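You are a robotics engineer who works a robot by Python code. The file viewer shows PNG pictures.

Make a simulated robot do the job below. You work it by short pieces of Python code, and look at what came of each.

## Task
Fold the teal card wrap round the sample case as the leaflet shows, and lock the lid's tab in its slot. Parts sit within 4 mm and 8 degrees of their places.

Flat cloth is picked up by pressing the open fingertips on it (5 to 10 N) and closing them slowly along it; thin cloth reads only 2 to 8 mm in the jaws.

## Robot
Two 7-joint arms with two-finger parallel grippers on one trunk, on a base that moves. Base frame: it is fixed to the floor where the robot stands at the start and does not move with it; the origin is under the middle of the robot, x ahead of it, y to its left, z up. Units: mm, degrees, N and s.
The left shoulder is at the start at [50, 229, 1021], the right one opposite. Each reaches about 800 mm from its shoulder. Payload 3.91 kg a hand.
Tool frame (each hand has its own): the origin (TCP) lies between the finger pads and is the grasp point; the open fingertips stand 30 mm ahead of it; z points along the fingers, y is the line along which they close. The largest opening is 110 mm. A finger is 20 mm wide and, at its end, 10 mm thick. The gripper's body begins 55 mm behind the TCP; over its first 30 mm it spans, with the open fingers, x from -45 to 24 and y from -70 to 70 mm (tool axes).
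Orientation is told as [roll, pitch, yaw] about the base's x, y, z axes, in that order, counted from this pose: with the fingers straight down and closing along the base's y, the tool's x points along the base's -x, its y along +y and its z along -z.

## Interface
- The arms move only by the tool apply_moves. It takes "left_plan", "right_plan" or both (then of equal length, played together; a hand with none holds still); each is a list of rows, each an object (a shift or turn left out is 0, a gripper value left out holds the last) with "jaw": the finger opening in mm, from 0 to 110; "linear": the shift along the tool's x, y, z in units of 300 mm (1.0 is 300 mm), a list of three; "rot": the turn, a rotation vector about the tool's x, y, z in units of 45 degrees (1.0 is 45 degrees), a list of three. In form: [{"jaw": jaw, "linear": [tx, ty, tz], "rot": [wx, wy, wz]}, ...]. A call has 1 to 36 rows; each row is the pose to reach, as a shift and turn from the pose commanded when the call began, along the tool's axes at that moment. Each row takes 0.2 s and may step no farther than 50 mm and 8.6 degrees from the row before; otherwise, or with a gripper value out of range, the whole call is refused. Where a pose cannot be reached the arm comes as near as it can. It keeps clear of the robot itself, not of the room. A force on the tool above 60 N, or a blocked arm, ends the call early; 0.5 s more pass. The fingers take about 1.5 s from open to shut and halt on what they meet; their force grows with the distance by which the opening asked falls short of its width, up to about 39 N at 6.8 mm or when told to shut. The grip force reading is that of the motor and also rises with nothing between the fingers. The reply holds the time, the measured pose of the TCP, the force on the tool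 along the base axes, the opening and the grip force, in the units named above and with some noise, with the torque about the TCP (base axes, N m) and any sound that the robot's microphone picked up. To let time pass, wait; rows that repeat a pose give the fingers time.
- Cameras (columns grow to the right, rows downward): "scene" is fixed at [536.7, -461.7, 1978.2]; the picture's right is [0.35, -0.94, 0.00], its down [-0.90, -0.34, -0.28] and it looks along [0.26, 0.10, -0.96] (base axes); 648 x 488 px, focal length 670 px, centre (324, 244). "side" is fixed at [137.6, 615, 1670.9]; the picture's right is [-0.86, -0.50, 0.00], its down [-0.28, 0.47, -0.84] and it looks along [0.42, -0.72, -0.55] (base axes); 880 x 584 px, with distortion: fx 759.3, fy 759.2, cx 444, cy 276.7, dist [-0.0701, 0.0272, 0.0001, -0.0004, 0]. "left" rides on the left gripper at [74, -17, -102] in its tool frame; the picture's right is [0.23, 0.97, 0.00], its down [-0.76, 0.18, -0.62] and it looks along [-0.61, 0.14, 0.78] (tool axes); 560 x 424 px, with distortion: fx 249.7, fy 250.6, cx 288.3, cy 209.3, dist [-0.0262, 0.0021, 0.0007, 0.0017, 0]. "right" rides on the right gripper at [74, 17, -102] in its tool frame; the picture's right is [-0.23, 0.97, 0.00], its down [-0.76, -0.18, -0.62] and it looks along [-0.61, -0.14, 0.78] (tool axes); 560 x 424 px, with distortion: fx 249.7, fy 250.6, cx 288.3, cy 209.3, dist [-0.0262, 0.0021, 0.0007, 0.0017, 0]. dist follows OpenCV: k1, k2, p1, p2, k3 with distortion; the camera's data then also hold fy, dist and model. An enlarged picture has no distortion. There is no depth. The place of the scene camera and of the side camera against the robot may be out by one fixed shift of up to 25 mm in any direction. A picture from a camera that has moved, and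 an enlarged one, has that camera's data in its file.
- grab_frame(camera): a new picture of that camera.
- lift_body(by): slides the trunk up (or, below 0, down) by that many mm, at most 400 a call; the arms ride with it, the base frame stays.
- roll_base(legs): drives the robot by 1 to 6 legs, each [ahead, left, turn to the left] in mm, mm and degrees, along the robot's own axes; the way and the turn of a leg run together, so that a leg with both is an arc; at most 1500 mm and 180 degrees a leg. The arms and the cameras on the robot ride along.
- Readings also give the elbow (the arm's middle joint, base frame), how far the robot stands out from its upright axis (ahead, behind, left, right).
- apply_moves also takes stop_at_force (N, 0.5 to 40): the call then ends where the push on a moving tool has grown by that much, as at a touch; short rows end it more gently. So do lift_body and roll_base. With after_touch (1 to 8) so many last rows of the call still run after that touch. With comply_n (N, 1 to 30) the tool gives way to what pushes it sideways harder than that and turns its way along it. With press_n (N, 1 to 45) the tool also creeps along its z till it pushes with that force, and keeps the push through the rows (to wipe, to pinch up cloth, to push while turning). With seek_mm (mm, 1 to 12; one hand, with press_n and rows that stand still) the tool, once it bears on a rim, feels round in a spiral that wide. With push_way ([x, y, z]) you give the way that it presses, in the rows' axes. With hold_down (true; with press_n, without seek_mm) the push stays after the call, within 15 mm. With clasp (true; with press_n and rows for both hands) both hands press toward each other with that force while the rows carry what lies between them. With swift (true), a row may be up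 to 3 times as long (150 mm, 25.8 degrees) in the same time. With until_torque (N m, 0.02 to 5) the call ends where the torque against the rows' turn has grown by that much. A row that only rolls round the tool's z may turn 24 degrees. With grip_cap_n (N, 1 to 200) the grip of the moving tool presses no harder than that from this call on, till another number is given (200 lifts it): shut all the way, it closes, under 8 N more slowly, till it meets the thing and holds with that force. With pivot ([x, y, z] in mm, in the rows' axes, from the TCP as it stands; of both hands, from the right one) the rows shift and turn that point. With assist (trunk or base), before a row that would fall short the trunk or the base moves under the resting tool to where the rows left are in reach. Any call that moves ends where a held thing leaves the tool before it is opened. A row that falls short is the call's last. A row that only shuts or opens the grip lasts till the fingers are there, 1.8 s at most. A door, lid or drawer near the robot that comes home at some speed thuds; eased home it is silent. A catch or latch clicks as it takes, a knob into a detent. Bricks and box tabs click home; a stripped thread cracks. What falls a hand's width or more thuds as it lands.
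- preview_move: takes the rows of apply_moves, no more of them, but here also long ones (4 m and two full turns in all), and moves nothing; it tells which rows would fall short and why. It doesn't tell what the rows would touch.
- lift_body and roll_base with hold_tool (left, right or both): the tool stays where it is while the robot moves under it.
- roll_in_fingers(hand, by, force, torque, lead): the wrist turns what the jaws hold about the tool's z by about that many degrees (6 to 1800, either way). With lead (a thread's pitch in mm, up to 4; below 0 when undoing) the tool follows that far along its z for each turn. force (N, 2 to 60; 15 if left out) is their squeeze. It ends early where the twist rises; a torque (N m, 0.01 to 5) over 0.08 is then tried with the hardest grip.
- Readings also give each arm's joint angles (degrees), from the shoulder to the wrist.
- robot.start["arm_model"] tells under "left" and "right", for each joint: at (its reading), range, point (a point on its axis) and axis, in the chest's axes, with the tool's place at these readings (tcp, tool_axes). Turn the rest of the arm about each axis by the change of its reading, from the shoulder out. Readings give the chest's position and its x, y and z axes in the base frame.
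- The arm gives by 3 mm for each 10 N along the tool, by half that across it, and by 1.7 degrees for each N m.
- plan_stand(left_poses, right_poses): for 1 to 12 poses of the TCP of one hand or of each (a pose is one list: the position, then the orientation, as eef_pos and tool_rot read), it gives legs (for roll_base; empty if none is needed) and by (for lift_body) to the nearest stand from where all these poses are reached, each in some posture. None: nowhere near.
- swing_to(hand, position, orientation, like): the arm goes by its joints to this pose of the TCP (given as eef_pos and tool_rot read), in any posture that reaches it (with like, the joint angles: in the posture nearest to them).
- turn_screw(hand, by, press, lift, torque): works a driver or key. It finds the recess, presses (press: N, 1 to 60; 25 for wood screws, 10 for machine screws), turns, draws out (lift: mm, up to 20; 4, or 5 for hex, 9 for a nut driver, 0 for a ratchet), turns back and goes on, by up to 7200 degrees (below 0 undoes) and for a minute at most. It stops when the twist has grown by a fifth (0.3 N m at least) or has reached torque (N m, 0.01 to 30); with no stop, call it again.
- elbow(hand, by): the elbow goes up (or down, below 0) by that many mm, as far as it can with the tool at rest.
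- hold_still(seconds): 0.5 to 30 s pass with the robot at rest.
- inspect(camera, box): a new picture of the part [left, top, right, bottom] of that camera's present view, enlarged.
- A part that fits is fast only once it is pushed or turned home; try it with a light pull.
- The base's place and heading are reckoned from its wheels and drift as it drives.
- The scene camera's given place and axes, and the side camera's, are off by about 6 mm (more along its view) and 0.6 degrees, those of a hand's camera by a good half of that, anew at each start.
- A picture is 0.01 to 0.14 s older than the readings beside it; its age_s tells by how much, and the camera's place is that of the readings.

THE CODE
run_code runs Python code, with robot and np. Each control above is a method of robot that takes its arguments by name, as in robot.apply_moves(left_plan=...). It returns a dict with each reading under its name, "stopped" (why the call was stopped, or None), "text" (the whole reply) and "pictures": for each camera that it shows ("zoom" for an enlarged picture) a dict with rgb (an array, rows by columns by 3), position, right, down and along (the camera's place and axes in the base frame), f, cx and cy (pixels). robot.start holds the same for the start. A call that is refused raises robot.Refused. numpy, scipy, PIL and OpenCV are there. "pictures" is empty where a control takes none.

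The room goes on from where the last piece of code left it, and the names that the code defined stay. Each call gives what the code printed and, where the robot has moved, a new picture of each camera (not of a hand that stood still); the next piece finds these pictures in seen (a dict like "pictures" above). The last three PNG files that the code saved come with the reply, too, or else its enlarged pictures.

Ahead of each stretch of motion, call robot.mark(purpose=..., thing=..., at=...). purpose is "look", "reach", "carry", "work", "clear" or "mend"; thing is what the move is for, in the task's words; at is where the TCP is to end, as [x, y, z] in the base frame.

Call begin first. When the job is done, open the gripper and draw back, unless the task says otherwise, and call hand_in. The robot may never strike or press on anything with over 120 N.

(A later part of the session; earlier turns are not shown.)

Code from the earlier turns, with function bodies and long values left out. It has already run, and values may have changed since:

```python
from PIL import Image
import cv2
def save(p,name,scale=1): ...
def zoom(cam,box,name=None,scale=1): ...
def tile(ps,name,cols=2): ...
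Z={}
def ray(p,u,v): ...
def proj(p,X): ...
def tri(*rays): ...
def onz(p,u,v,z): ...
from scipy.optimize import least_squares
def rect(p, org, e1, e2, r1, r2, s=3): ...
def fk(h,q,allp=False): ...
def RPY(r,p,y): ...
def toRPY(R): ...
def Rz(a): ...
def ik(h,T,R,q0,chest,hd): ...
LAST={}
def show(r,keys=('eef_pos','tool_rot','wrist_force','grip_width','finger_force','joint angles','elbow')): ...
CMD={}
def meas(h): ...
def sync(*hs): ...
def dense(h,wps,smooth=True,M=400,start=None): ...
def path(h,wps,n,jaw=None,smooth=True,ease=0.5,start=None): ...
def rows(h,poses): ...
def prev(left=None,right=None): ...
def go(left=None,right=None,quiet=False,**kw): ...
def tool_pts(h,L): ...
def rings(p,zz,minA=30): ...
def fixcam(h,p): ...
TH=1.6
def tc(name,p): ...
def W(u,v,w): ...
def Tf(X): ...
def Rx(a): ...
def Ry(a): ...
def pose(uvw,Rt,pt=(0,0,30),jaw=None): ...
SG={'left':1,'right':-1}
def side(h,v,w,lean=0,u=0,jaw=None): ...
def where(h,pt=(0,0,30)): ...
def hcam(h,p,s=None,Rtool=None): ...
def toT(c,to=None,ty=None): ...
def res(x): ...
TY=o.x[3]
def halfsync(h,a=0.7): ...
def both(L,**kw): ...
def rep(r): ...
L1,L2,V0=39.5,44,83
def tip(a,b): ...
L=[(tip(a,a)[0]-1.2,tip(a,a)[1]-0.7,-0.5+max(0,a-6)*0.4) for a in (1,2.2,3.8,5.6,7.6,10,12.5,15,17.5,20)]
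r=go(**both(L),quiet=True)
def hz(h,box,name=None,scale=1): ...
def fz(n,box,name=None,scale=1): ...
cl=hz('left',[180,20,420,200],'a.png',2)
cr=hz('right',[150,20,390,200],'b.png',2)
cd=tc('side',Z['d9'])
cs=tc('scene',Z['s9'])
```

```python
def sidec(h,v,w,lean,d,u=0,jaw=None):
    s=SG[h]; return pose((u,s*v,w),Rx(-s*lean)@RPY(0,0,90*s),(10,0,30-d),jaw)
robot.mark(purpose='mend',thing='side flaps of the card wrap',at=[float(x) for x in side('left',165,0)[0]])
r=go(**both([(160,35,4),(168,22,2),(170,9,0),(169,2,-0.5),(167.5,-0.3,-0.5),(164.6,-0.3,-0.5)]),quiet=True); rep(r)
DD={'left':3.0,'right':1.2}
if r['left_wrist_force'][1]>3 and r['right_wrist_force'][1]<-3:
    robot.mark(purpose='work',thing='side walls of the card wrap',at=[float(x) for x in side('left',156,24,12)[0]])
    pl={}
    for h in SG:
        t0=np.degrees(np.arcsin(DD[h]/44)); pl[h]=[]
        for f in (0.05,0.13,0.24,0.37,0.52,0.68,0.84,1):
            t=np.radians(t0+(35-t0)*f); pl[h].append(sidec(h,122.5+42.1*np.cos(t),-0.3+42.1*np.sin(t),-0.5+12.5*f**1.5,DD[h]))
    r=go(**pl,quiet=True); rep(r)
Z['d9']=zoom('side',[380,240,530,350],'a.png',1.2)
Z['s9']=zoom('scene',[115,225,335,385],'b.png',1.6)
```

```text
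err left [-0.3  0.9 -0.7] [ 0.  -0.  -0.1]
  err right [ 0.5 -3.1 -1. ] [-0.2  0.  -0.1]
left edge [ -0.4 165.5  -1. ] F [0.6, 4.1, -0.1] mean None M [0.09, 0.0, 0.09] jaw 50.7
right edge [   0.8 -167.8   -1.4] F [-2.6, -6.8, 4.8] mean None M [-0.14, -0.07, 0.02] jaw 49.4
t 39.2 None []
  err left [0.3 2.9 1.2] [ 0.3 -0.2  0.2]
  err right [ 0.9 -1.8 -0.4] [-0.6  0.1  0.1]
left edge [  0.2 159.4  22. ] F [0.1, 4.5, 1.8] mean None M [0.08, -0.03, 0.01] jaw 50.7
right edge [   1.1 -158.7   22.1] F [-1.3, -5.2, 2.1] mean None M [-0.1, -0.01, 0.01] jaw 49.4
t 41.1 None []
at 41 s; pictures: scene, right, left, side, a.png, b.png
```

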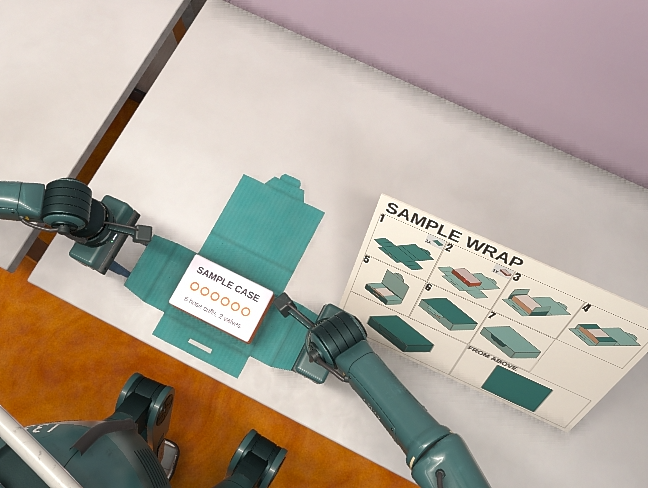

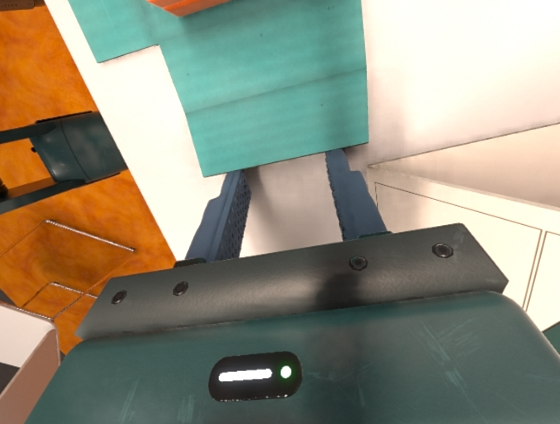

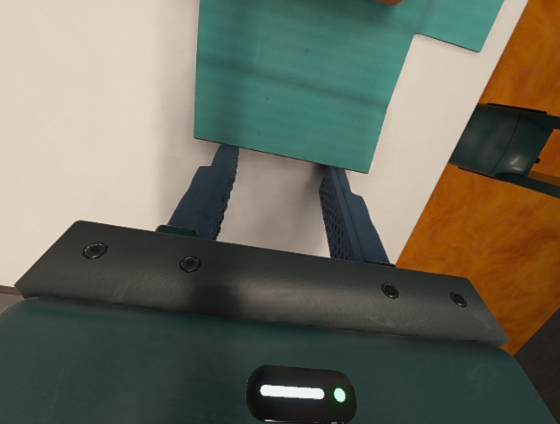

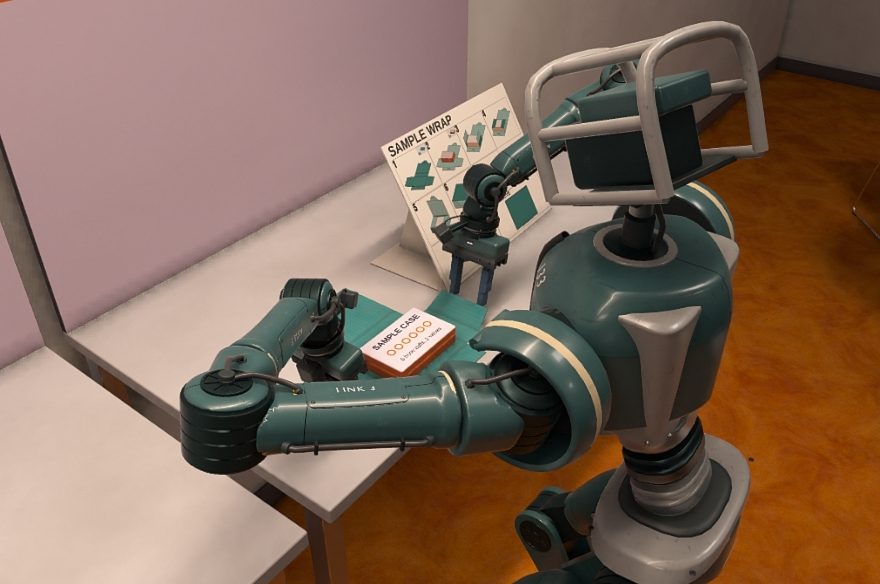

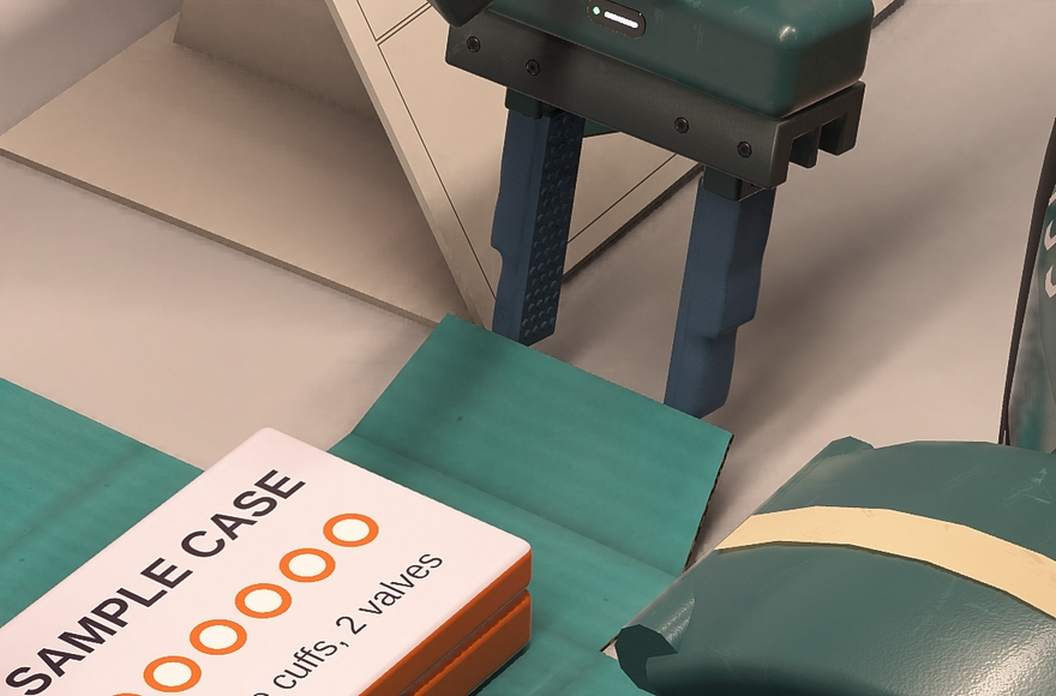

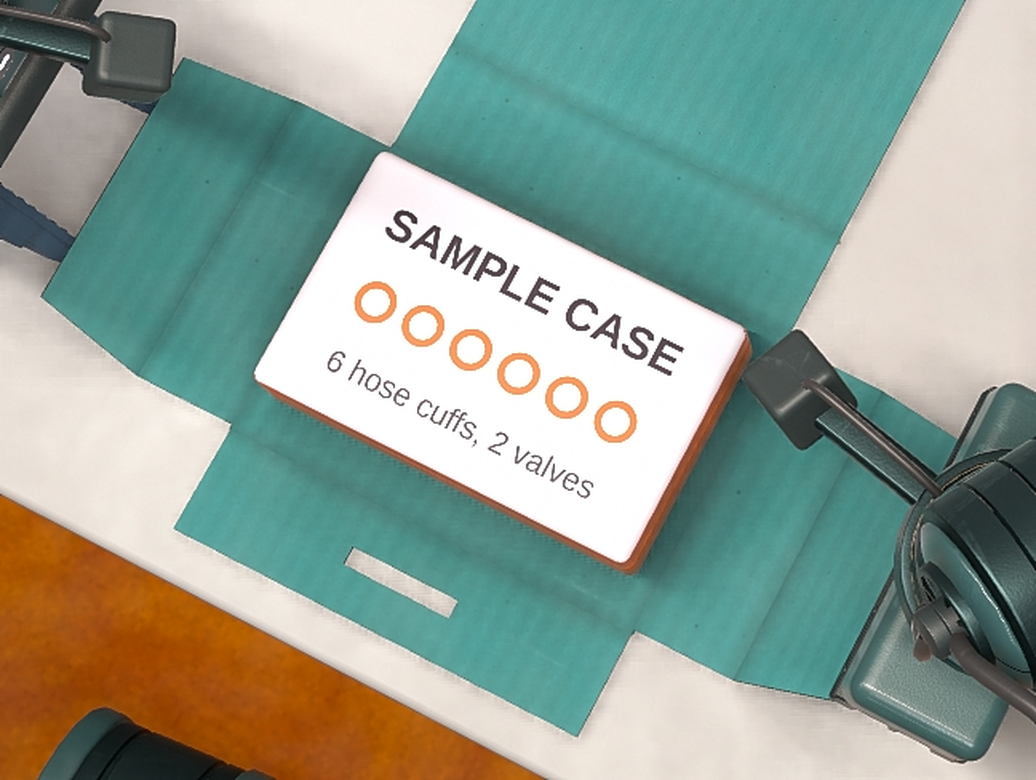

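```python
def cp(a,b,s,off=0.9):
    a,c=np.radians(a),np.radians(a+b)
    return V0+L1*np.cos(a)+s*np.cos(c)+off*np.sin(c), 0.8+L1*np.sin(a)+s*np.sin(c)-off*np.cos(c)
pl={}
for h in SG:
    pl[h]=[sidec(h,122.5+42.1*np.cos(np.radians(t)),-0.3+42.1*np.sin(np.radians(t)),l,DD[h]) for t,l in ((39,18),(43,25))]
    pl[h]+=[side(h,*cp(a,b,s),l) for a,b,s,l in ((0,46,38,32),(0,50,36,37),(5,51,35,40),(14,50,35,40),(25,49,35,40),(37,48,35,40),(49,47,35,40),(61,46,35,40),(72,45,35,40),(82,45,35,40),(90,45,35,40))]
rr=prev(**pl)
if 'every row' in rr['text']:
    robot.mark(purpose='work',thing='side walls of the card wrap',at=[float(x) for x in pl['left'][-1][0]])
    r=go(**pl,quiet=True); rep(r)
    Z['d9']=zoom('side',[340,270,505,380],'a.png',1.2)
    Z['s9']=zoom('scene',[145,235,305,355],'b.png',1.6)
```

```text
preview: every row is in reach
  err left [-0.3  0.4 -0.8] [-0.4 -0.2 -0.1]
  err right [ 0.1 -1.   0. ] [-0.1  0.1  0.2]
left edge [-0.3 59.2 65.1] F [0.7, 1.2, 1.2] mean None M [-0.02, -0.03, 0.02] jaw 50.7
right edge [  0.1 -59.9  65.6] F [-0.2, -0.1, 1.7] mean None M [-0.01, 0.01, 0.0] jaw 49.4
t 44.3 None []
at 44 s; pictures: scene, right, left, side, a.png, b.png
```

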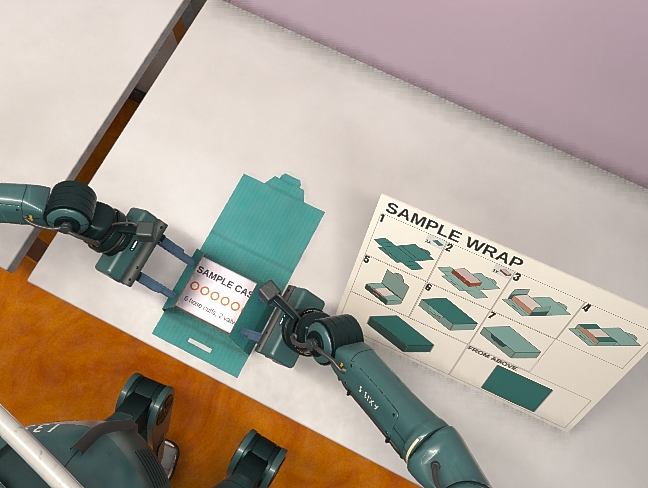

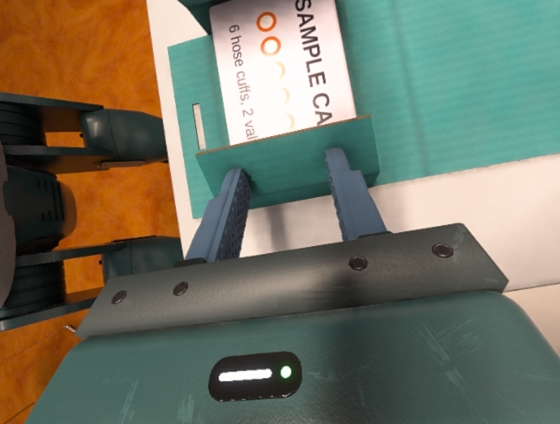

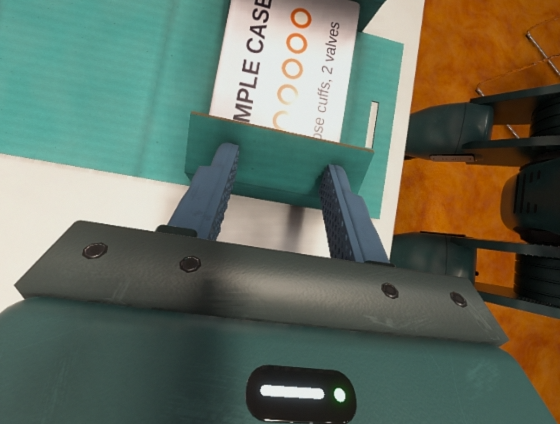

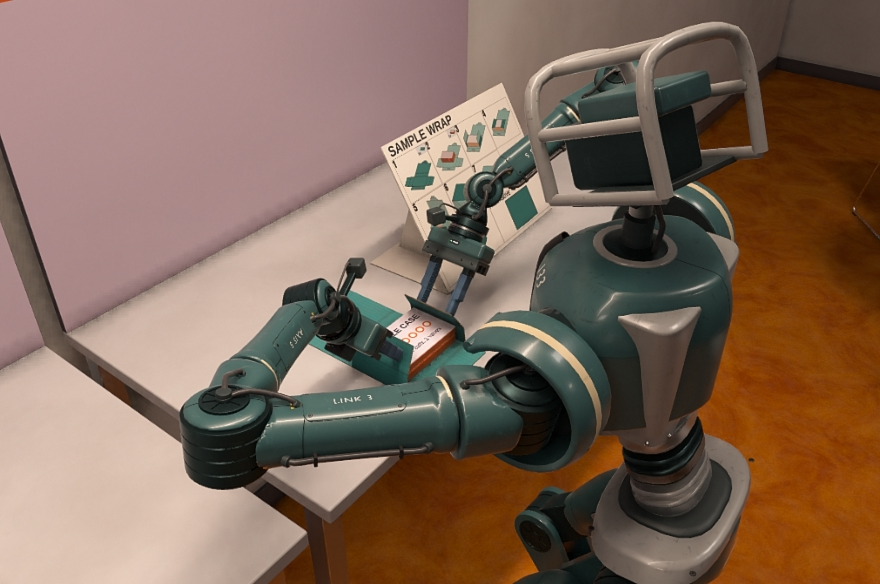

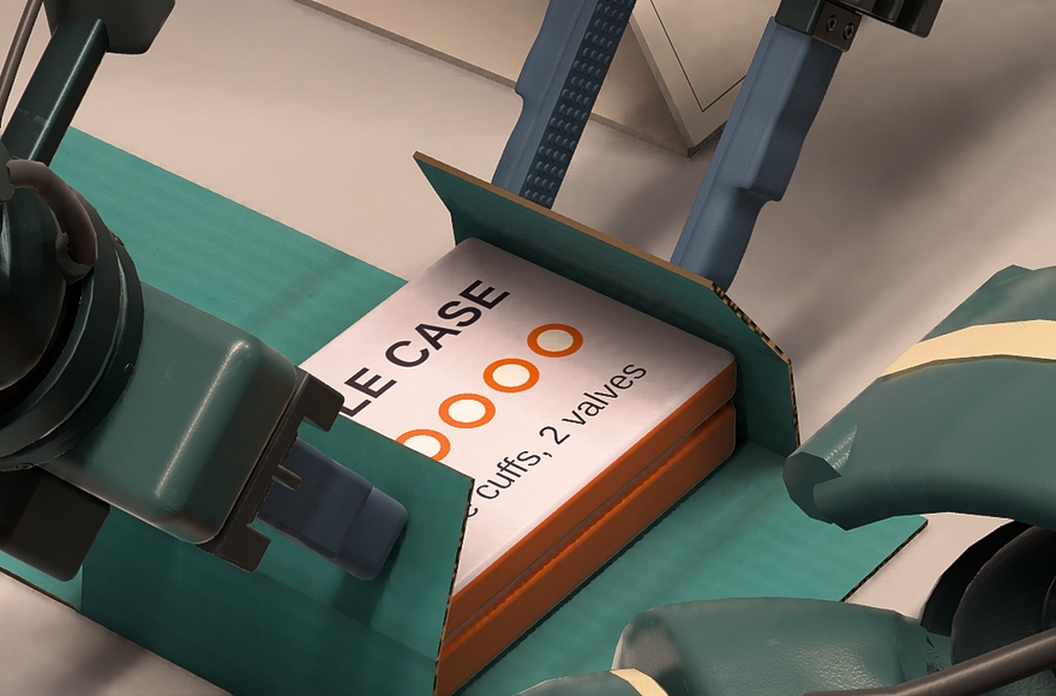

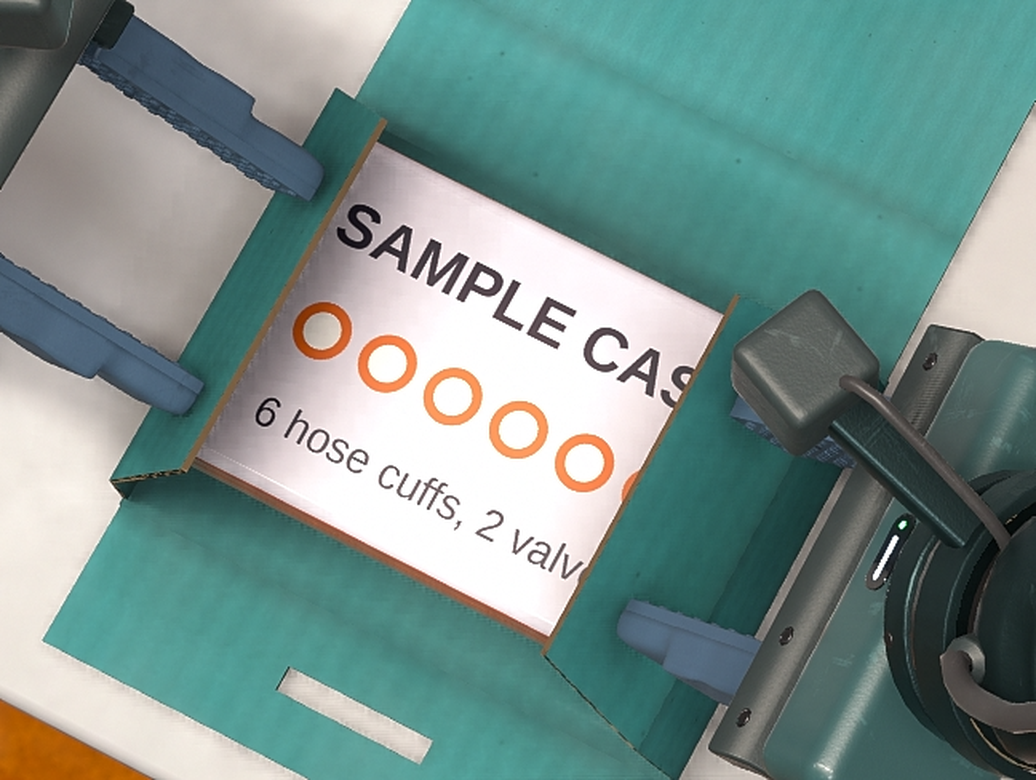

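```python
def sidet(h,v,w,lean=40,u=0,jaw=None):
    s=SG[h]; return pose((u,s*v,w),Rx(-s*lean)@RPY(0,0,90*s),(-10,0,30),jaw)
def model(du=0,dv=0,yaw=0,aL=0,bL=0,aR=0,bR=0,f=0,bk=0,ld=0,tb=0,tg=0,off=0):
    M={}
    def chain(start,segs):
        out=[];p=np.array(start,float);ang=0
        for L,a in segs:
            ang+=np.radians(a); d=np.array([np.cos(ang),np.sin(ang)]); n=np.array([-d[1],d[0]])*off
            out.append((p+n,d)); p=p+L*d
        return out
    M['base']=[(59.5,83,.8+off),(59.5,-83,.8+off),(-59.5,-83,.8+off),(-59.5,83,.8+off)]
    for nm,s,a,b in (('L',1,aL,bL),('R',-1,aR,bR)):
        ch=chain((V0,.8),[(L1,a),(L2,b)])
        for k,(p,d),sh in zip(('wall','flap'),ch,([(0,58.3),(L1,58.3),(L1,-58.3),(0,-58.3)],[(0,57.6),(L2,49.6),(L2,-49.6),(0,-57.6)])):
            M[k+nm]=[(y,s*(p+x*d)[0],(p+x*d)[1]) for x,y in sh]
    (p,d),=chain((59.5,.8),[(39.5,f)])
    for k,sh in (('front',[(0,81.8),(39.4,81.8),(39.4,-81.8),(0,-81.8)]),('slot',[(16.6,21.5),(23.6,21.5),(23.6,-21.5),(16.6,-21.5)])): M[k]=[(-(p+x*d)[0],y,(p+x*d)[1]) for x,y in sh]
    ch=chain((59.5,.8),[(42.5,bk),(121.4,ld),(20.3,tb),(13.7,tg)])
    for k,(p,d),sh in zip(('back','lid','tab','tongue'),ch,([(0,81.6),(42.5,81.6),(42.5,-81.6),(0,-81.6)],[(0,81.6),(121.4,81.6),(121.4,-81.6),(0,-81.6)],[(0,39.5),(20.3,29.7),(20.3,-29.7),(0,-39.5)],[(0,20),(6.7,20),(13.7,15),(13.7,-15),(6.7,-20),(0,-20)])):
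        M[k]=[((p+x*d)[0],y,(p+x*d)[1]) for x,y in sh]
    return {k:np.array(v)@Rz(yaw).T+[du,dv,0] for k,v in M.items()}
def overlay(c,M,scale=1.5,name=None,col=(255,255,0)):
    im=cv2.resize(np.asarray(c['rgb']).astype(np.uint8),None,fx=scale,fy=scale,interpolation=cv2.INTER_CUBIC)
    for k,v in M.items():
        if ((v-c['position'])@c['along']).min()>5: cv2.polylines(im,[np.round((proj(c,v)*scale-.5)*16).astype(np.int32)],True,col,1,cv2.LINE_AA,4)
    if name: Image.fromarray(im).save(name)
    return im
pl={h:[sidet(h,*cp(a,b,15)) for a,b in ((95,45),(100,50),(101,60),(101,70),(101,79),(97,84),(90,91),(84,97))] for h in SG}
robot.mark(purpose='work',thing='side flaps of the card wrap',at=[float(x) for x in pl['left'][-1][0]])
r=go(**pl,quiet=True); rep(r)
cd=fz('side',[340,270,505,380]); cs=fz('scene',[145,235,305,355])
M=model(aL=84,bL=97,aR=84,bR=97); overlay(cd,M,1.3,'a.png'); overlay(cs,M,1.7,'b.png');
```

```text
err left [0.8 1.  1.4] [-0.4 -0.  -0.2]
  err right [-0.1 -0.1  0.5] [ 0.5 -0.1  0. ]
left edge [ 0.6 57.8 55.2] F [-0.3, -0.4, 3.8] mean None M [-0.02, 0.05, 0.03] jaw 50.7
right edge [ -0.1 -56.8  54.3] F [-0.1, 0.3, 2.8] mean None M [0.02, -0.04, 0.01] jaw 49.4
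t 46.1 None []
at 46 s; pictures: scene, right, left, side, a.png, b.png
```

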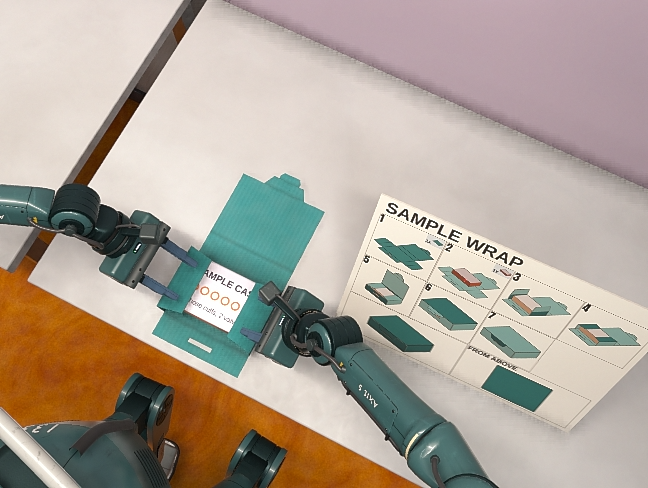

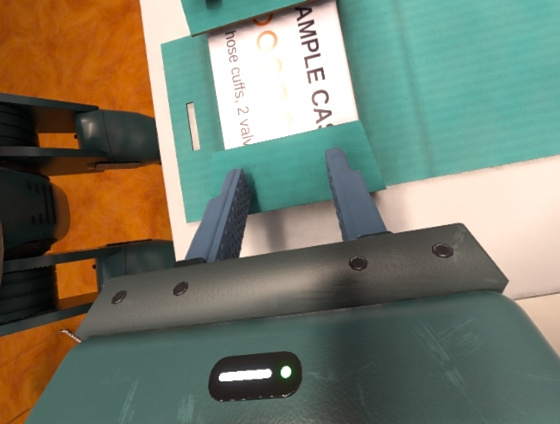

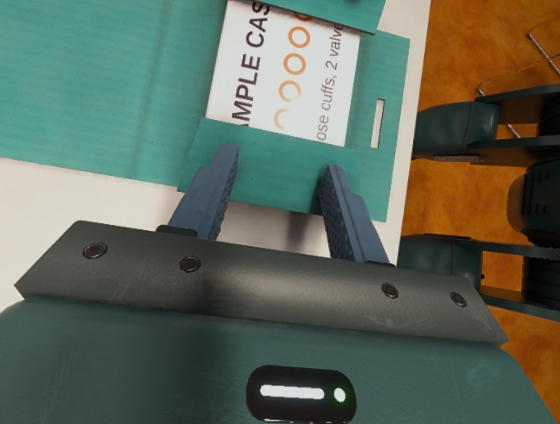

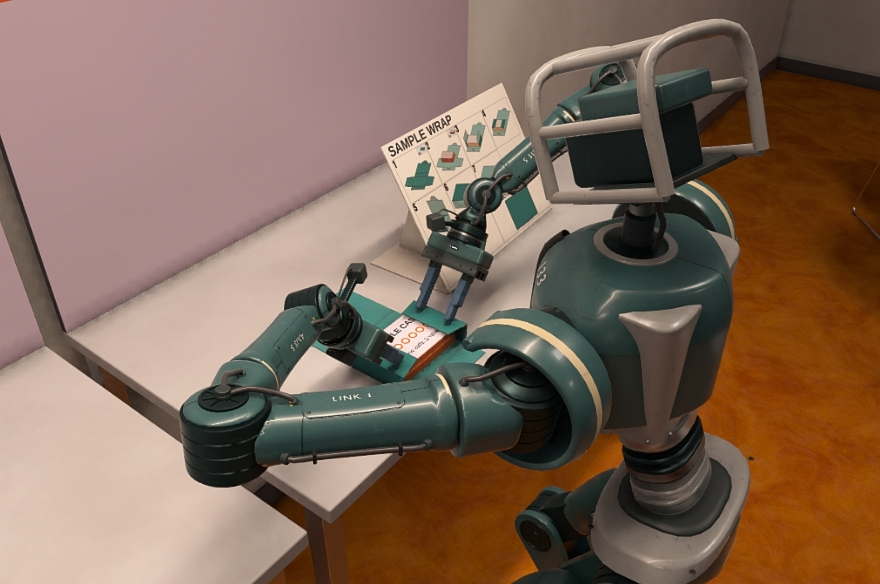

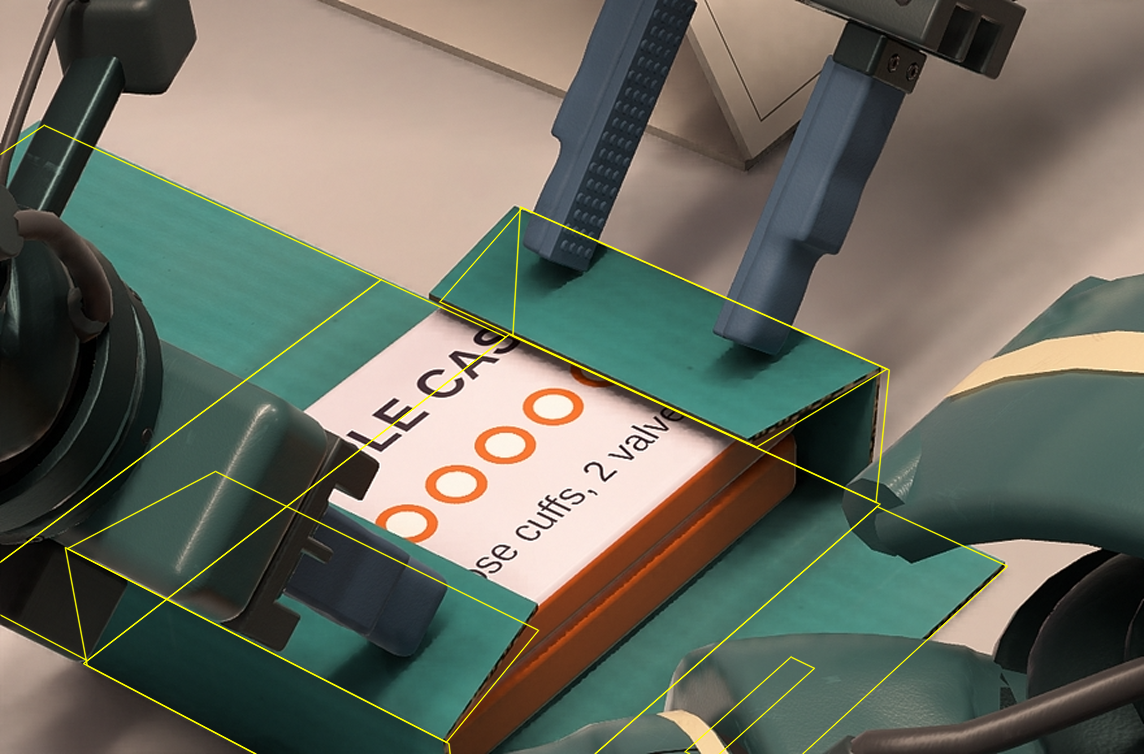

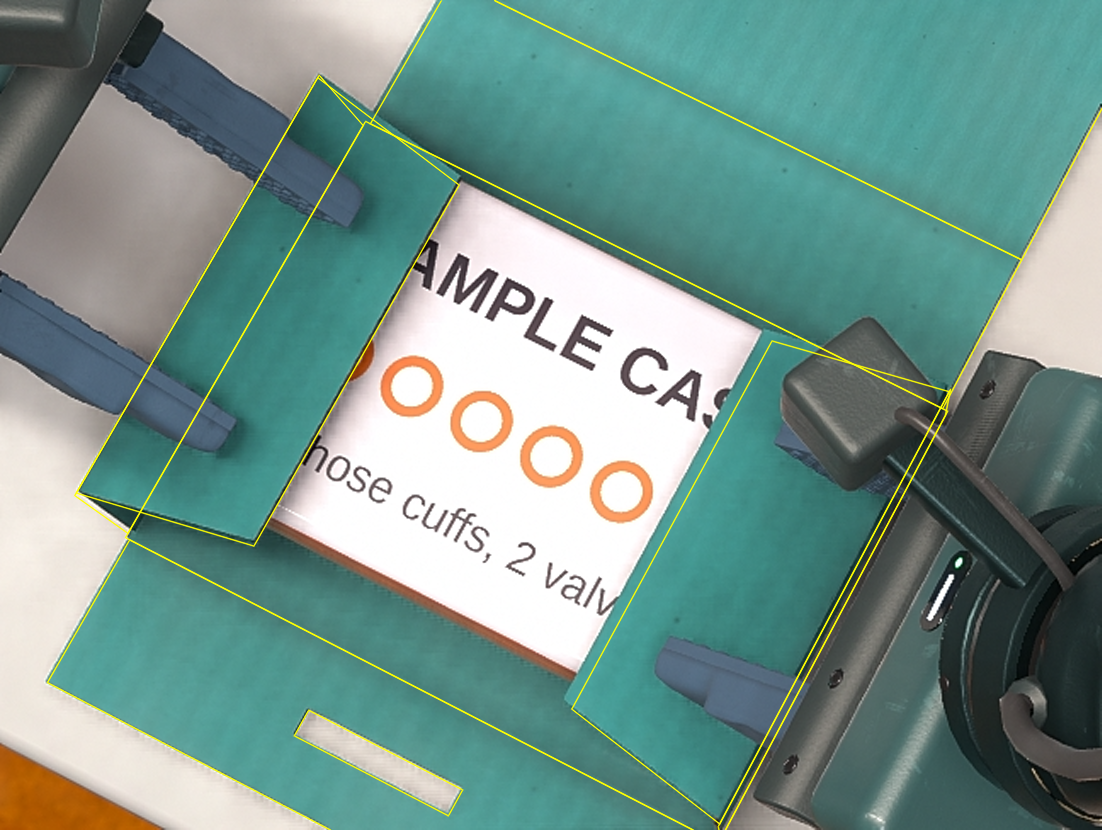

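```python
v0,w0=cp(84,97,15)
pl={h:[sidet(h,v0,w0-d*0.7),sidet(h,v0,w0-d),sidet(h,v0,w0-d)] for h,d in (('left',2.6),('right',1.6))}
r=go(**pl,quiet=True); rep(r)
cd0=fz('side',[340,270,505,380]); overlay(cd0,model(aL=84,bL=97,aR=84,bR=97),1.0,'c.png')
pl={h:[sidet(h,v,w) for v,w in ((72,43),(73,49),(75,58),(79,68),(84,78))] for h in SG}
robot.mark(purpose='clear',thing='side flaps of the card wrap',at=[float(x) for x in pl['left'][-1][0]])
r=go(**pl,quiet=True); rep(r)
cd=fz('side',[340,270,505,380],'a.png',1.3); cs=fz('scene',[145,235,305,355],'b.png',1.7)
```

```text
err left [0.5 0.1 1.3] [-0.4 -0.  -0.2]
  err right [ 0.4 -0.3  0.2] [0.3 0.  0.1]
left edge [ 0.4 56.9 52.5] F [-0.4, -0.7, 3.8] mean None M [-0.04, 0.07, -0.02] jaw 50.7
right edge [  0.3 -57.   52.3] F [-0.6, -0.2, 4.5] mean None M [0.06, -0.02, 0.02] jaw 49.4
t 46.9 None []
  err left [1.3 1.8 0.6] [-0.3 -0.1 -0.1]
  err right [ 1.3 -1.8 -0.4] [0.2 0.2 0.2]
left edge [ 1.1 70.5 91.6] F [-0.5, 0.2, 0.5] mean None M [0.01, 0.01, 0.02] jaw 50.7
right edge [  1.3 -70.3  90.6] F [0.6, -0.4, -0.6] mean None M [0.0, -0.02, -0.01] jaw 49.4
t 48.4 None []
at 49 s; pictures: scene, right, left, side, c.png, a.png, b.png
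```

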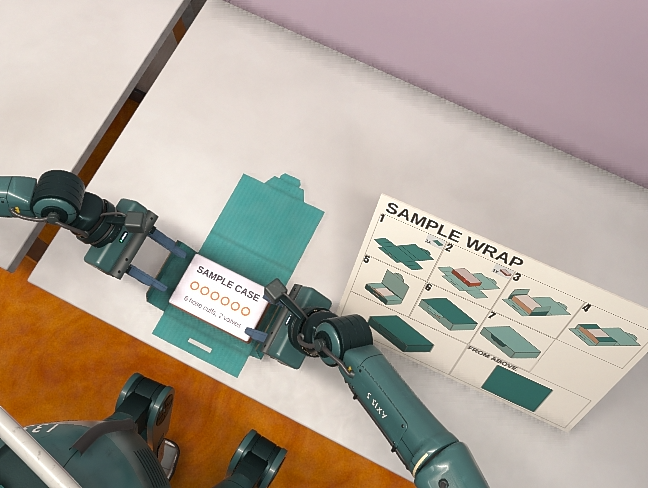

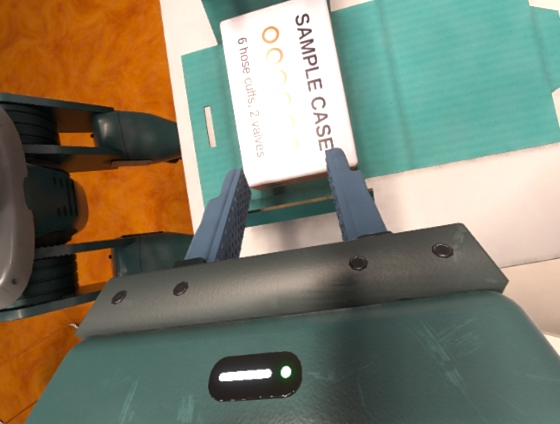

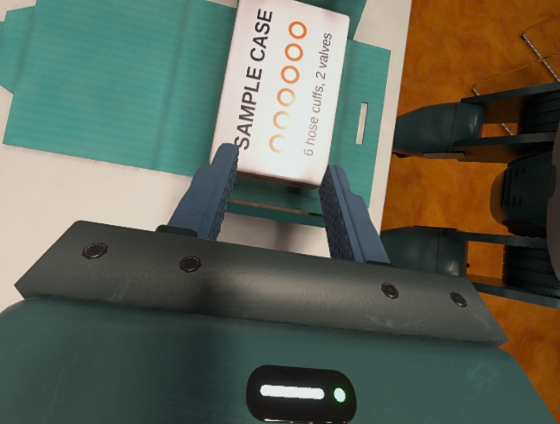

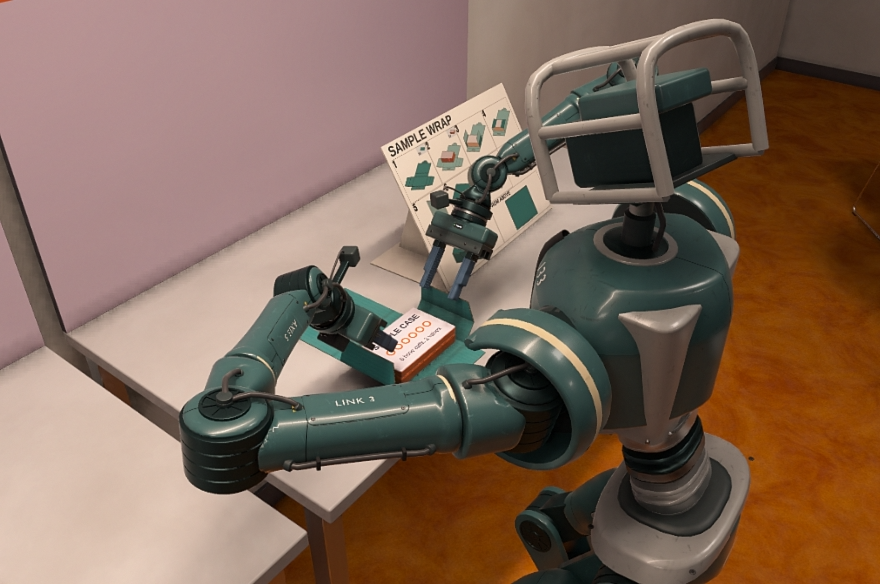

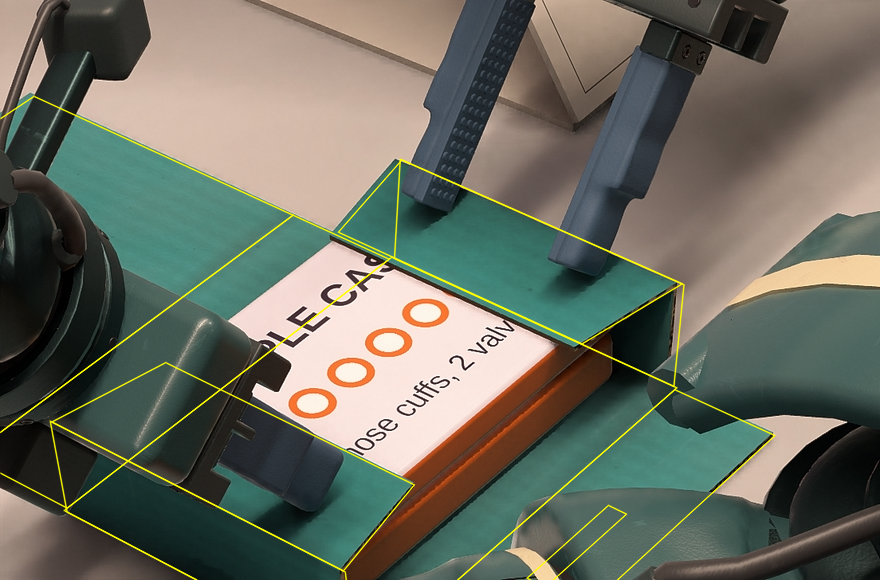

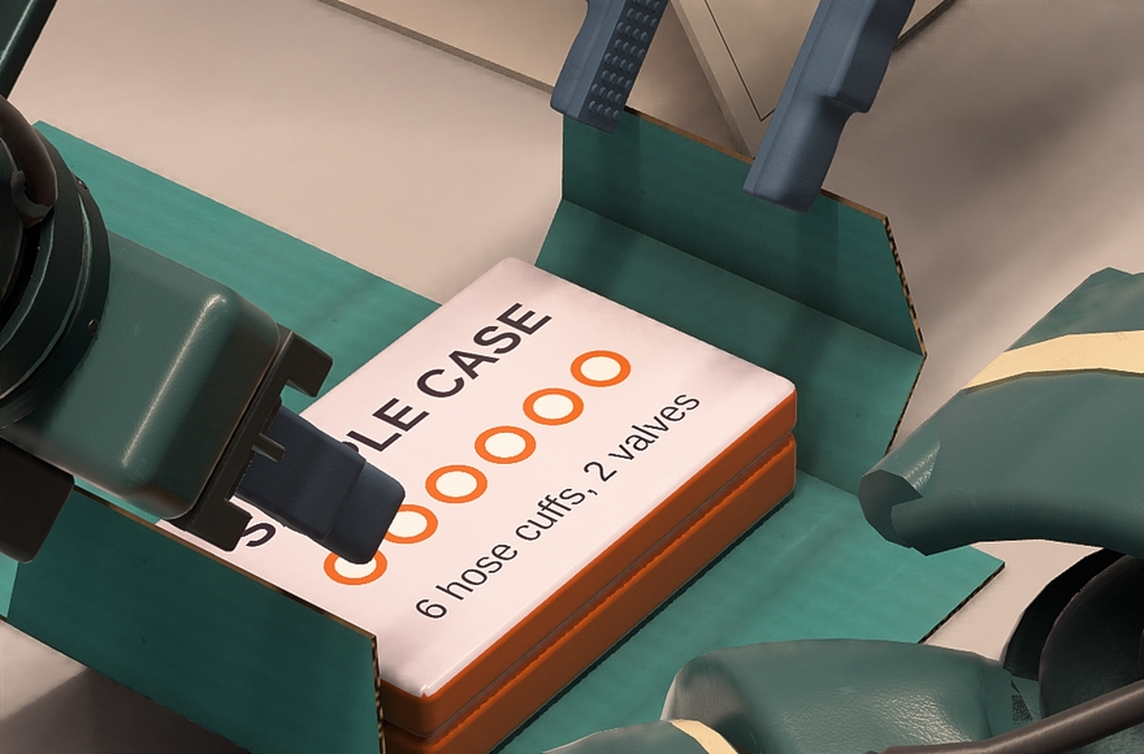

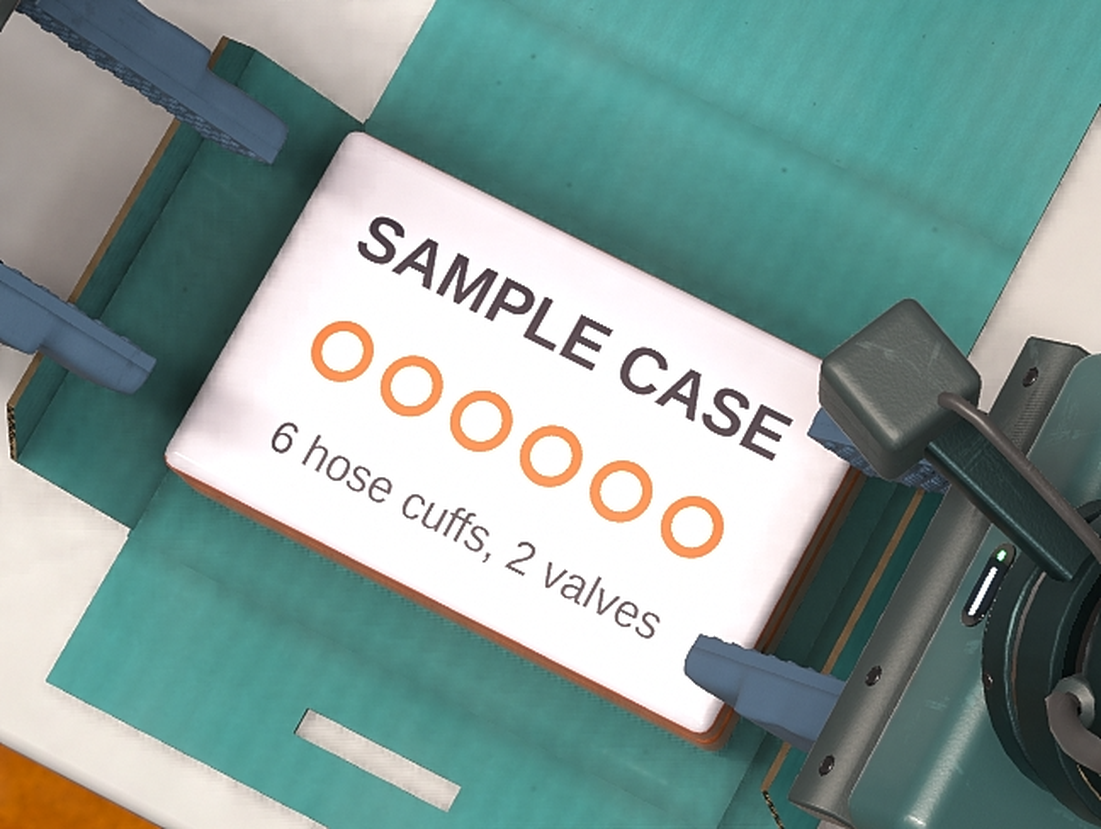

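```python
def fit(obs,free,fixed=None,verbose=True):
    names=list(free); fixed=fixed or {}
    def res(x):
        M=model(**{**fixed,**dict(zip(names,x))}); out=[]
        for c,sc,k,i,uv in obs:
            X=M[k][i]; d=(X-c['position'])@c['along']; out+=list((proj(c,X)[0]-np.array(uv)/sc)*d/c['f'])
        return np.array(out)
    o=least_squares(res,[free[n] for n in names]); d=dict(zip(names,np.round(o.x,1).tolist()))
    if verbose: print(d,'res',o.fun)
    return {**fixed,**d}
ST=fit([(cd,1.3,'flapR',2,(886,218)),(cd,1.3,'wallR',2,(924,355)),(cd,1.3,'wallR',1,(561,198)),(cd,1.3,'flapL',2,(375,635)),(cd,1.3,'front',2,(1003,565)),(cd,1.3,'lid',2,(38,122)),
 (cs,1.7,'flapL',2,(10,405)),(cs,1.7,'wallL',2,(13,460)),(cs,1.7,'flapL',1,(224,38)),(cs,1.7,'front',1,(47,680)),(cs,1.7,'flapR',2,(766,791))],dict(du=0,dv=0,yaw=0,aL=50,bL=50,aR=50,bR=50))
```

```text
{'du': 1.1, 'dv': 0.6, 'yaw': 0.1, 'aL': 53.2, 'bL': 46.0, 'aR': 53.9, 'bR': 45.7} res [-0.1 -0.2  0.7  0.2 -0.2 -0.6 -0.1  0.  -0.1  0.1  0.1  1.  -0.  -0.1 -0.1  0.4  0.3 -0.1  0.2 -0.4 -0.  -0.2]
at 49 s; pictures: none, as the robot has not moved
```

```python
def front(u,v,w,lean=0,d=0,jaw=None):
    # right hand, fingers side by side along v, leaning toward the robot; point = far lower edge of the fingertips
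    return pose((u,v,w),Ry(-lean)@RPY(0,0,0),(-10,0,30-d),jaw)
print((Ry(-30)@RPY(0,0,0))[:,2])
pl_=path('left',[sidet('left',55,62,40,8)[:2],sidet('left',45,41,40,12)[:2]],13)+[sidet('left',45,w,40,12) for w in (38,35.5,33.5,32.5,32.5)]
pr_=path('right',[pose((-70,-50,98),Rx(18)@RPY(0,0,-42))[:2],front(-104,-15,40)[:2],front(-102,-15,5)[:2]],18,jaw=50,ease=0.2)
rr=prev(left=pl_,right=pr_)
if 'every row' in rr['text']:
    robot.mark(purpose='reach',thing='front wall of the card wrap',at=[float(x) for x in front(-98,-15,0)[0]])
    try:
        r=go(left=pl_,right=pr_,quiet=True); rep(r)
        cr=hz('right',[130,40,430,265]); M=model(**ST,off=0.9)
        for s in (1,-1): M['f%d'%s]=np.array([where('right',(x,s*25.7,z)) for x,z in ((10,0),(10,30),(-10,30),(-10,0))])
        overlay(cr,M,2.2,'a.png')
        cs=fz('scene',[145,275,265,365]); overlay(cs,M,1.7,'b.png')
    except robot.Refused as e: print(e)
```

```text
[ 0.5  0.  -0.9]
preview: right hand would fall short: row 12, 13, 14, 15, 16, 17, 18 (row 12: joint 1, 2 at its end (1 is at the shoulder); short by 15.0 mm and 7.0 degrees; another posture of the arm reaches the last pose; with assist the robot looks for a place from which the rows are in reach)
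at 49 s; pictures: scene, side
```

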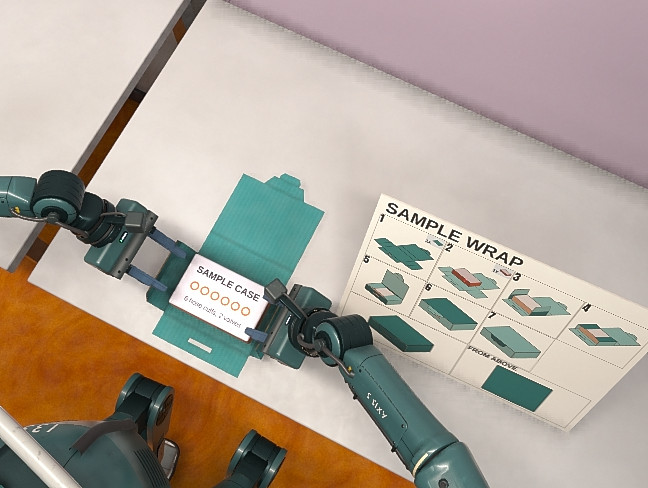

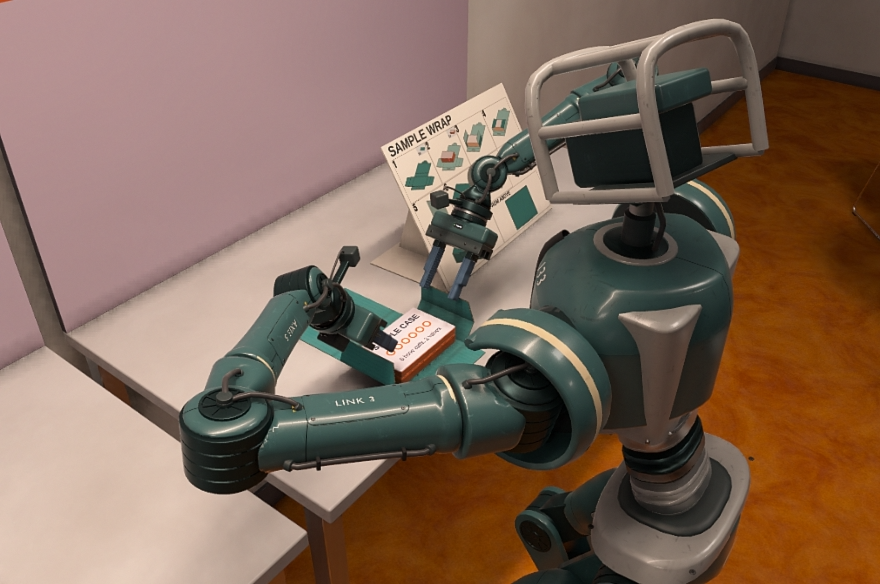

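```python
print(LAST['left_joint angles'],LAST['right_joint angles'],LAST['chest position'],Tf(LAST['right_elbow']),Tf(LAST['left_elbow']))
CH=np.array(LAST['chest position']); HD=LAST['robot x, y, heading'][2]
def fkT(h,q):
    T,R,pj=fk(h,q,True); f=lambda x:Tf(CH+Rz(HD)@x)
    return f(T),Rz(HD-TY)@R,[f(x) for x in pj]
q0=np.array(LAST['right_joint angles'])
def trace(q0,q1,n=8):
    for a in np.linspace(0,1,n+1):
        T,R,pj=fkT('right',q0+(q1-q0)*a); print('   tcp',T,'z',np.round(R[:,2],2).tolist(),'wrist',pj[5],'elbow',pj[3])
for tgt in (front(-104,-40,110),front(-110,-120,130)):
  for seed in ([110,20,-110,115,-80,70,-90],[125,25,-120,115,-70,60,-90],[100,20,-100,115,-90,80,-90]):
    q1,e=ik('right',tgt[0],tgt[1],seed,CH,HD); print(q1,e)
  trace(q0,q1)
```

```text
[101.9, 57.0, -103.9, 120.5, -62.7, 49.0, -38.2] [-51.5, 133.9, 43.4, 121.1, -38.7, 32.4, -54.5] [309.8, -173.9, 1103.9] [-147.4 -446.8  380.6] [-157.   476.4  284.7]
[120.6  22.1 -99.8 128.4 -65.8  74.9 -78.6] 0.000807539798564565
[ 131.9   19.3 -109.5  128.4  -58.9   64.9  -84.1] 0.0006203848822907697
[109.4  23.  -90.  128.4 -71.3  84.9 -74.6] 0.0009582554733378561
   tcp [  1.9 -94.9 107.3] z [-0.01, 0.64, -0.76] wrist [   3.6 -217.3  252.6] elbow [-142.7 -446.1  381.7]
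   tcp [  22.2 -197.5  138.5] z [0.17, 0.6, -0.78] wrist [ -10.8 -311.6  286.9] elbow [-226.8 -497.3  382.9]
   tcp [  12.2 -253.5  151.7] z [0.26, 0.64, -0.73] wrist [ -37.6 -374.2  289.7] elbow [-289.6 -531.1  337.2]
   tcp [  -1.8 -252.5  149.7] z [0.25, 0.73, -0.63] wrist [ -49.4 -391.6  270.1] elbow [-308.2 -544.5  266.2]
   tcp [ -13.9 -203.9  150.9] z [0.13, 0.83, -0.55] wrist [ -38.4 -361.   254.9] elbow [-276.6 -536.4  200.9]
   tcp [ -35.4 -132.2  161.8] z [-0.07, 0.84, -0.54] wrist [ -21.9 -291.2  264.9] elbow [-207.6 -507.7  169.9]
   tcp [-72.1 -67.3 169.3] z [-0.24, 0.7, -0.67] wrist [ -25.9 -200.2  297.1] elbow [-128.1 -461.4  188.9]
   tcp [-107.6  -33.2  159.2] z [-0.24, 0.4, -0.88] wrist [ -61.7 -109.8  326.9] elbow [ -68.8 -401.8  255.5]
   tcp [-114.  -40.  140.] z [-0.0, 0.0, -1.0] wrist [-114.1  -40.   330. ] elbow [ -52.8 -333.6  350.3]
[ 124.8   40.4 -100.1  137.4  -62.4   80.1  -86.9] 0.001191141322566974
[ 137.5   37.5 -112.5  137.4  -57.4   71.   -92.4] 0.0009603014280914585
[112.8  41.  -88.3 137.4 -66.1  88.6 -82.8] 0.0012728554226673653
   tcp [  1.9 -94.9 107.3] z [-0.01, 0.64, -0.76] wrist [   3.6 -217.3  252.6] elbow [-142.7 -446.1  381.7]
   tcp [  13.  -188.8  138.9] z [0.14, 0.58, -0.8] wrist [ -13.8 -299.7  290.8] elbow [-222.6 -490.6  392.5]
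   tcp [  -2.1 -242.6  157. ] z [0.22, 0.6, -0.77] wrist [ -43.1 -356.6  303.4] elbow [-286.8 -523.1  360.6]
   tcp [ -22.9 -249.9  160.9] z [0.21, 0.68, -0.71] wrist [ -62.5 -378.2  295.3] elbow [-315.  -541.2  302.7]
   tcp [ -41.7 -219.2  162.5] z [0.12, 0.75, -0.65] wrist [ -63.7 -362.1  285.7] elbow [-299.5 -543.9  244.2]
   tcp [ -63.8 -170.3  168.1] z [-0.04, 0.76, -0.65] wrist [ -56.6 -314.5  291.6] elbow [-248.2 -531.3  210.1]
   tcp [ -92.  -126.7  171.5] z [-0.17, 0.64, -0.75] wrist [ -59.5 -247.8  314.2] elbow [-181.3 -504.9  217. ]
   tcp [-116.  -107.1  166.2] z [-0.18, 0.37, -0.91] wrist [ -82.8 -177.9  339.3] elbow [-124.6 -466.8  267.3]
   tcp [-120. -120.  160.] z [-0.0, -0.0, -1.0] wrist [-120.1 -120.   350. ] elbow [-100.6 -420.   349.3]
at 49 s; pictures: none, as the robot has not moved
```

```python
tgt=front(-106,-20,80); q1,e=ik('right',tgt[0],tgt[1],[118,20,-100,128,-66,75,-80],CH,HD); print(q1,e); trace(q0,q1)
robot.mark(purpose='reach',thing='front wall of the card wrap',at=[float(x) for x in front(-98,-15,0)[0]])
r=robot.swing_to(hand='right',position=[float(x) for x in tgt[0]],orientation=[float(x) for x in toRPY(tgt[1])],like=[float(x) for x in q1]); show(r)
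CMD['right']=(tgt[0],tgt[1]); print(meas('right')[0]-tgt[0])
```

```text
[ 117.1   16.8 -102.3  127.2  -70.9   71.9  -74.7] 0.0004298504546340535
   tcp [  1.9 -94.9 107.3] z [-0.01, 0.64, -0.76] wrist [   3.6 -217.3  252.6] elbow [-142.7 -446.1  381.7]
   tcp [  27.7 -202.5  139.2] z [0.21, 0.61, -0.77] wrist [ -11.5 -318.1  284.7] elbow [-230.8 -499.8  381. ]
   tcp [  21.  -257.5  150.8] z [0.32, 0.65, -0.69] wrist [ -38.8 -381.9  281.4] elbow [-293.8 -533.8  329.5]
   tcp [  11.2 -247.1  148. ] z [0.31, 0.77, -0.57] wrist [ -46.9 -392.6  255.5] elbow [-306.3 -544.6  253.3]
   tcp [   1.  -183.1  152.8] z [0.17, 0.87, -0.46] wrist [ -30.8 -349.1  239.7] elbow [-264.2 -531.5  188.7]
   tcp [-27.1 -96.2 168.1] z [-0.07, 0.89, -0.45] wrist [ -14.4 -265.2  254.1] elbow [-186.2 -496.1  167.1]
   tcp [-76.9 -23.8 171.6] z [-0.27, 0.75, -0.61] wrist [ -26.2 -165.3  287.7] elbow [-105.3 -442.4  201.9]
   tcp [-119.7    5.2  145.5] z [-0.27, 0.43, -0.86] wrist [-69.3 -76.5 309.5] elbow [ -55.7 -375.7  284.2]
   tcp [-116.  -20.  110.] z [-0.0, -0.0, -1.0] wrist [-116.1  -20.   300. ] elbow [ -58.8 -301.9  387.2]
t 54.5 stopped None base [308.8, -171.8, -5.2] chest [309.5, -173.4, 1099.9]
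  left eef_pos=[704.1, -111.0, 958.7] tool_rot=[-0.1, 40.3, 83.7] wrist_force=[-0.5, -0.2, 0.6] grip_width=50.7 finger_force=0.1 joint angles=[103.8, 56.7, -105.7, 120.5, -61.6, 48.4, -38.7] elbow=[586.6, 280.0, 1138.1]
  right eef_pos=[574.4, -214.5, 961.4] tool_rot=[0.2, 0.2, -6.1] wrist_force=[0.3, 0.5, -0.2] grip_width=49.4 finger_force=0.1 joint angles=[115.1, 17.4, -100.0, 126.8, -71.4, 74.2, -74.7] elbow=[604.1, -503.5, 1223.0]
[-0.7  0.8  0.5]
at 54 s; pictures: scene, right, side
```

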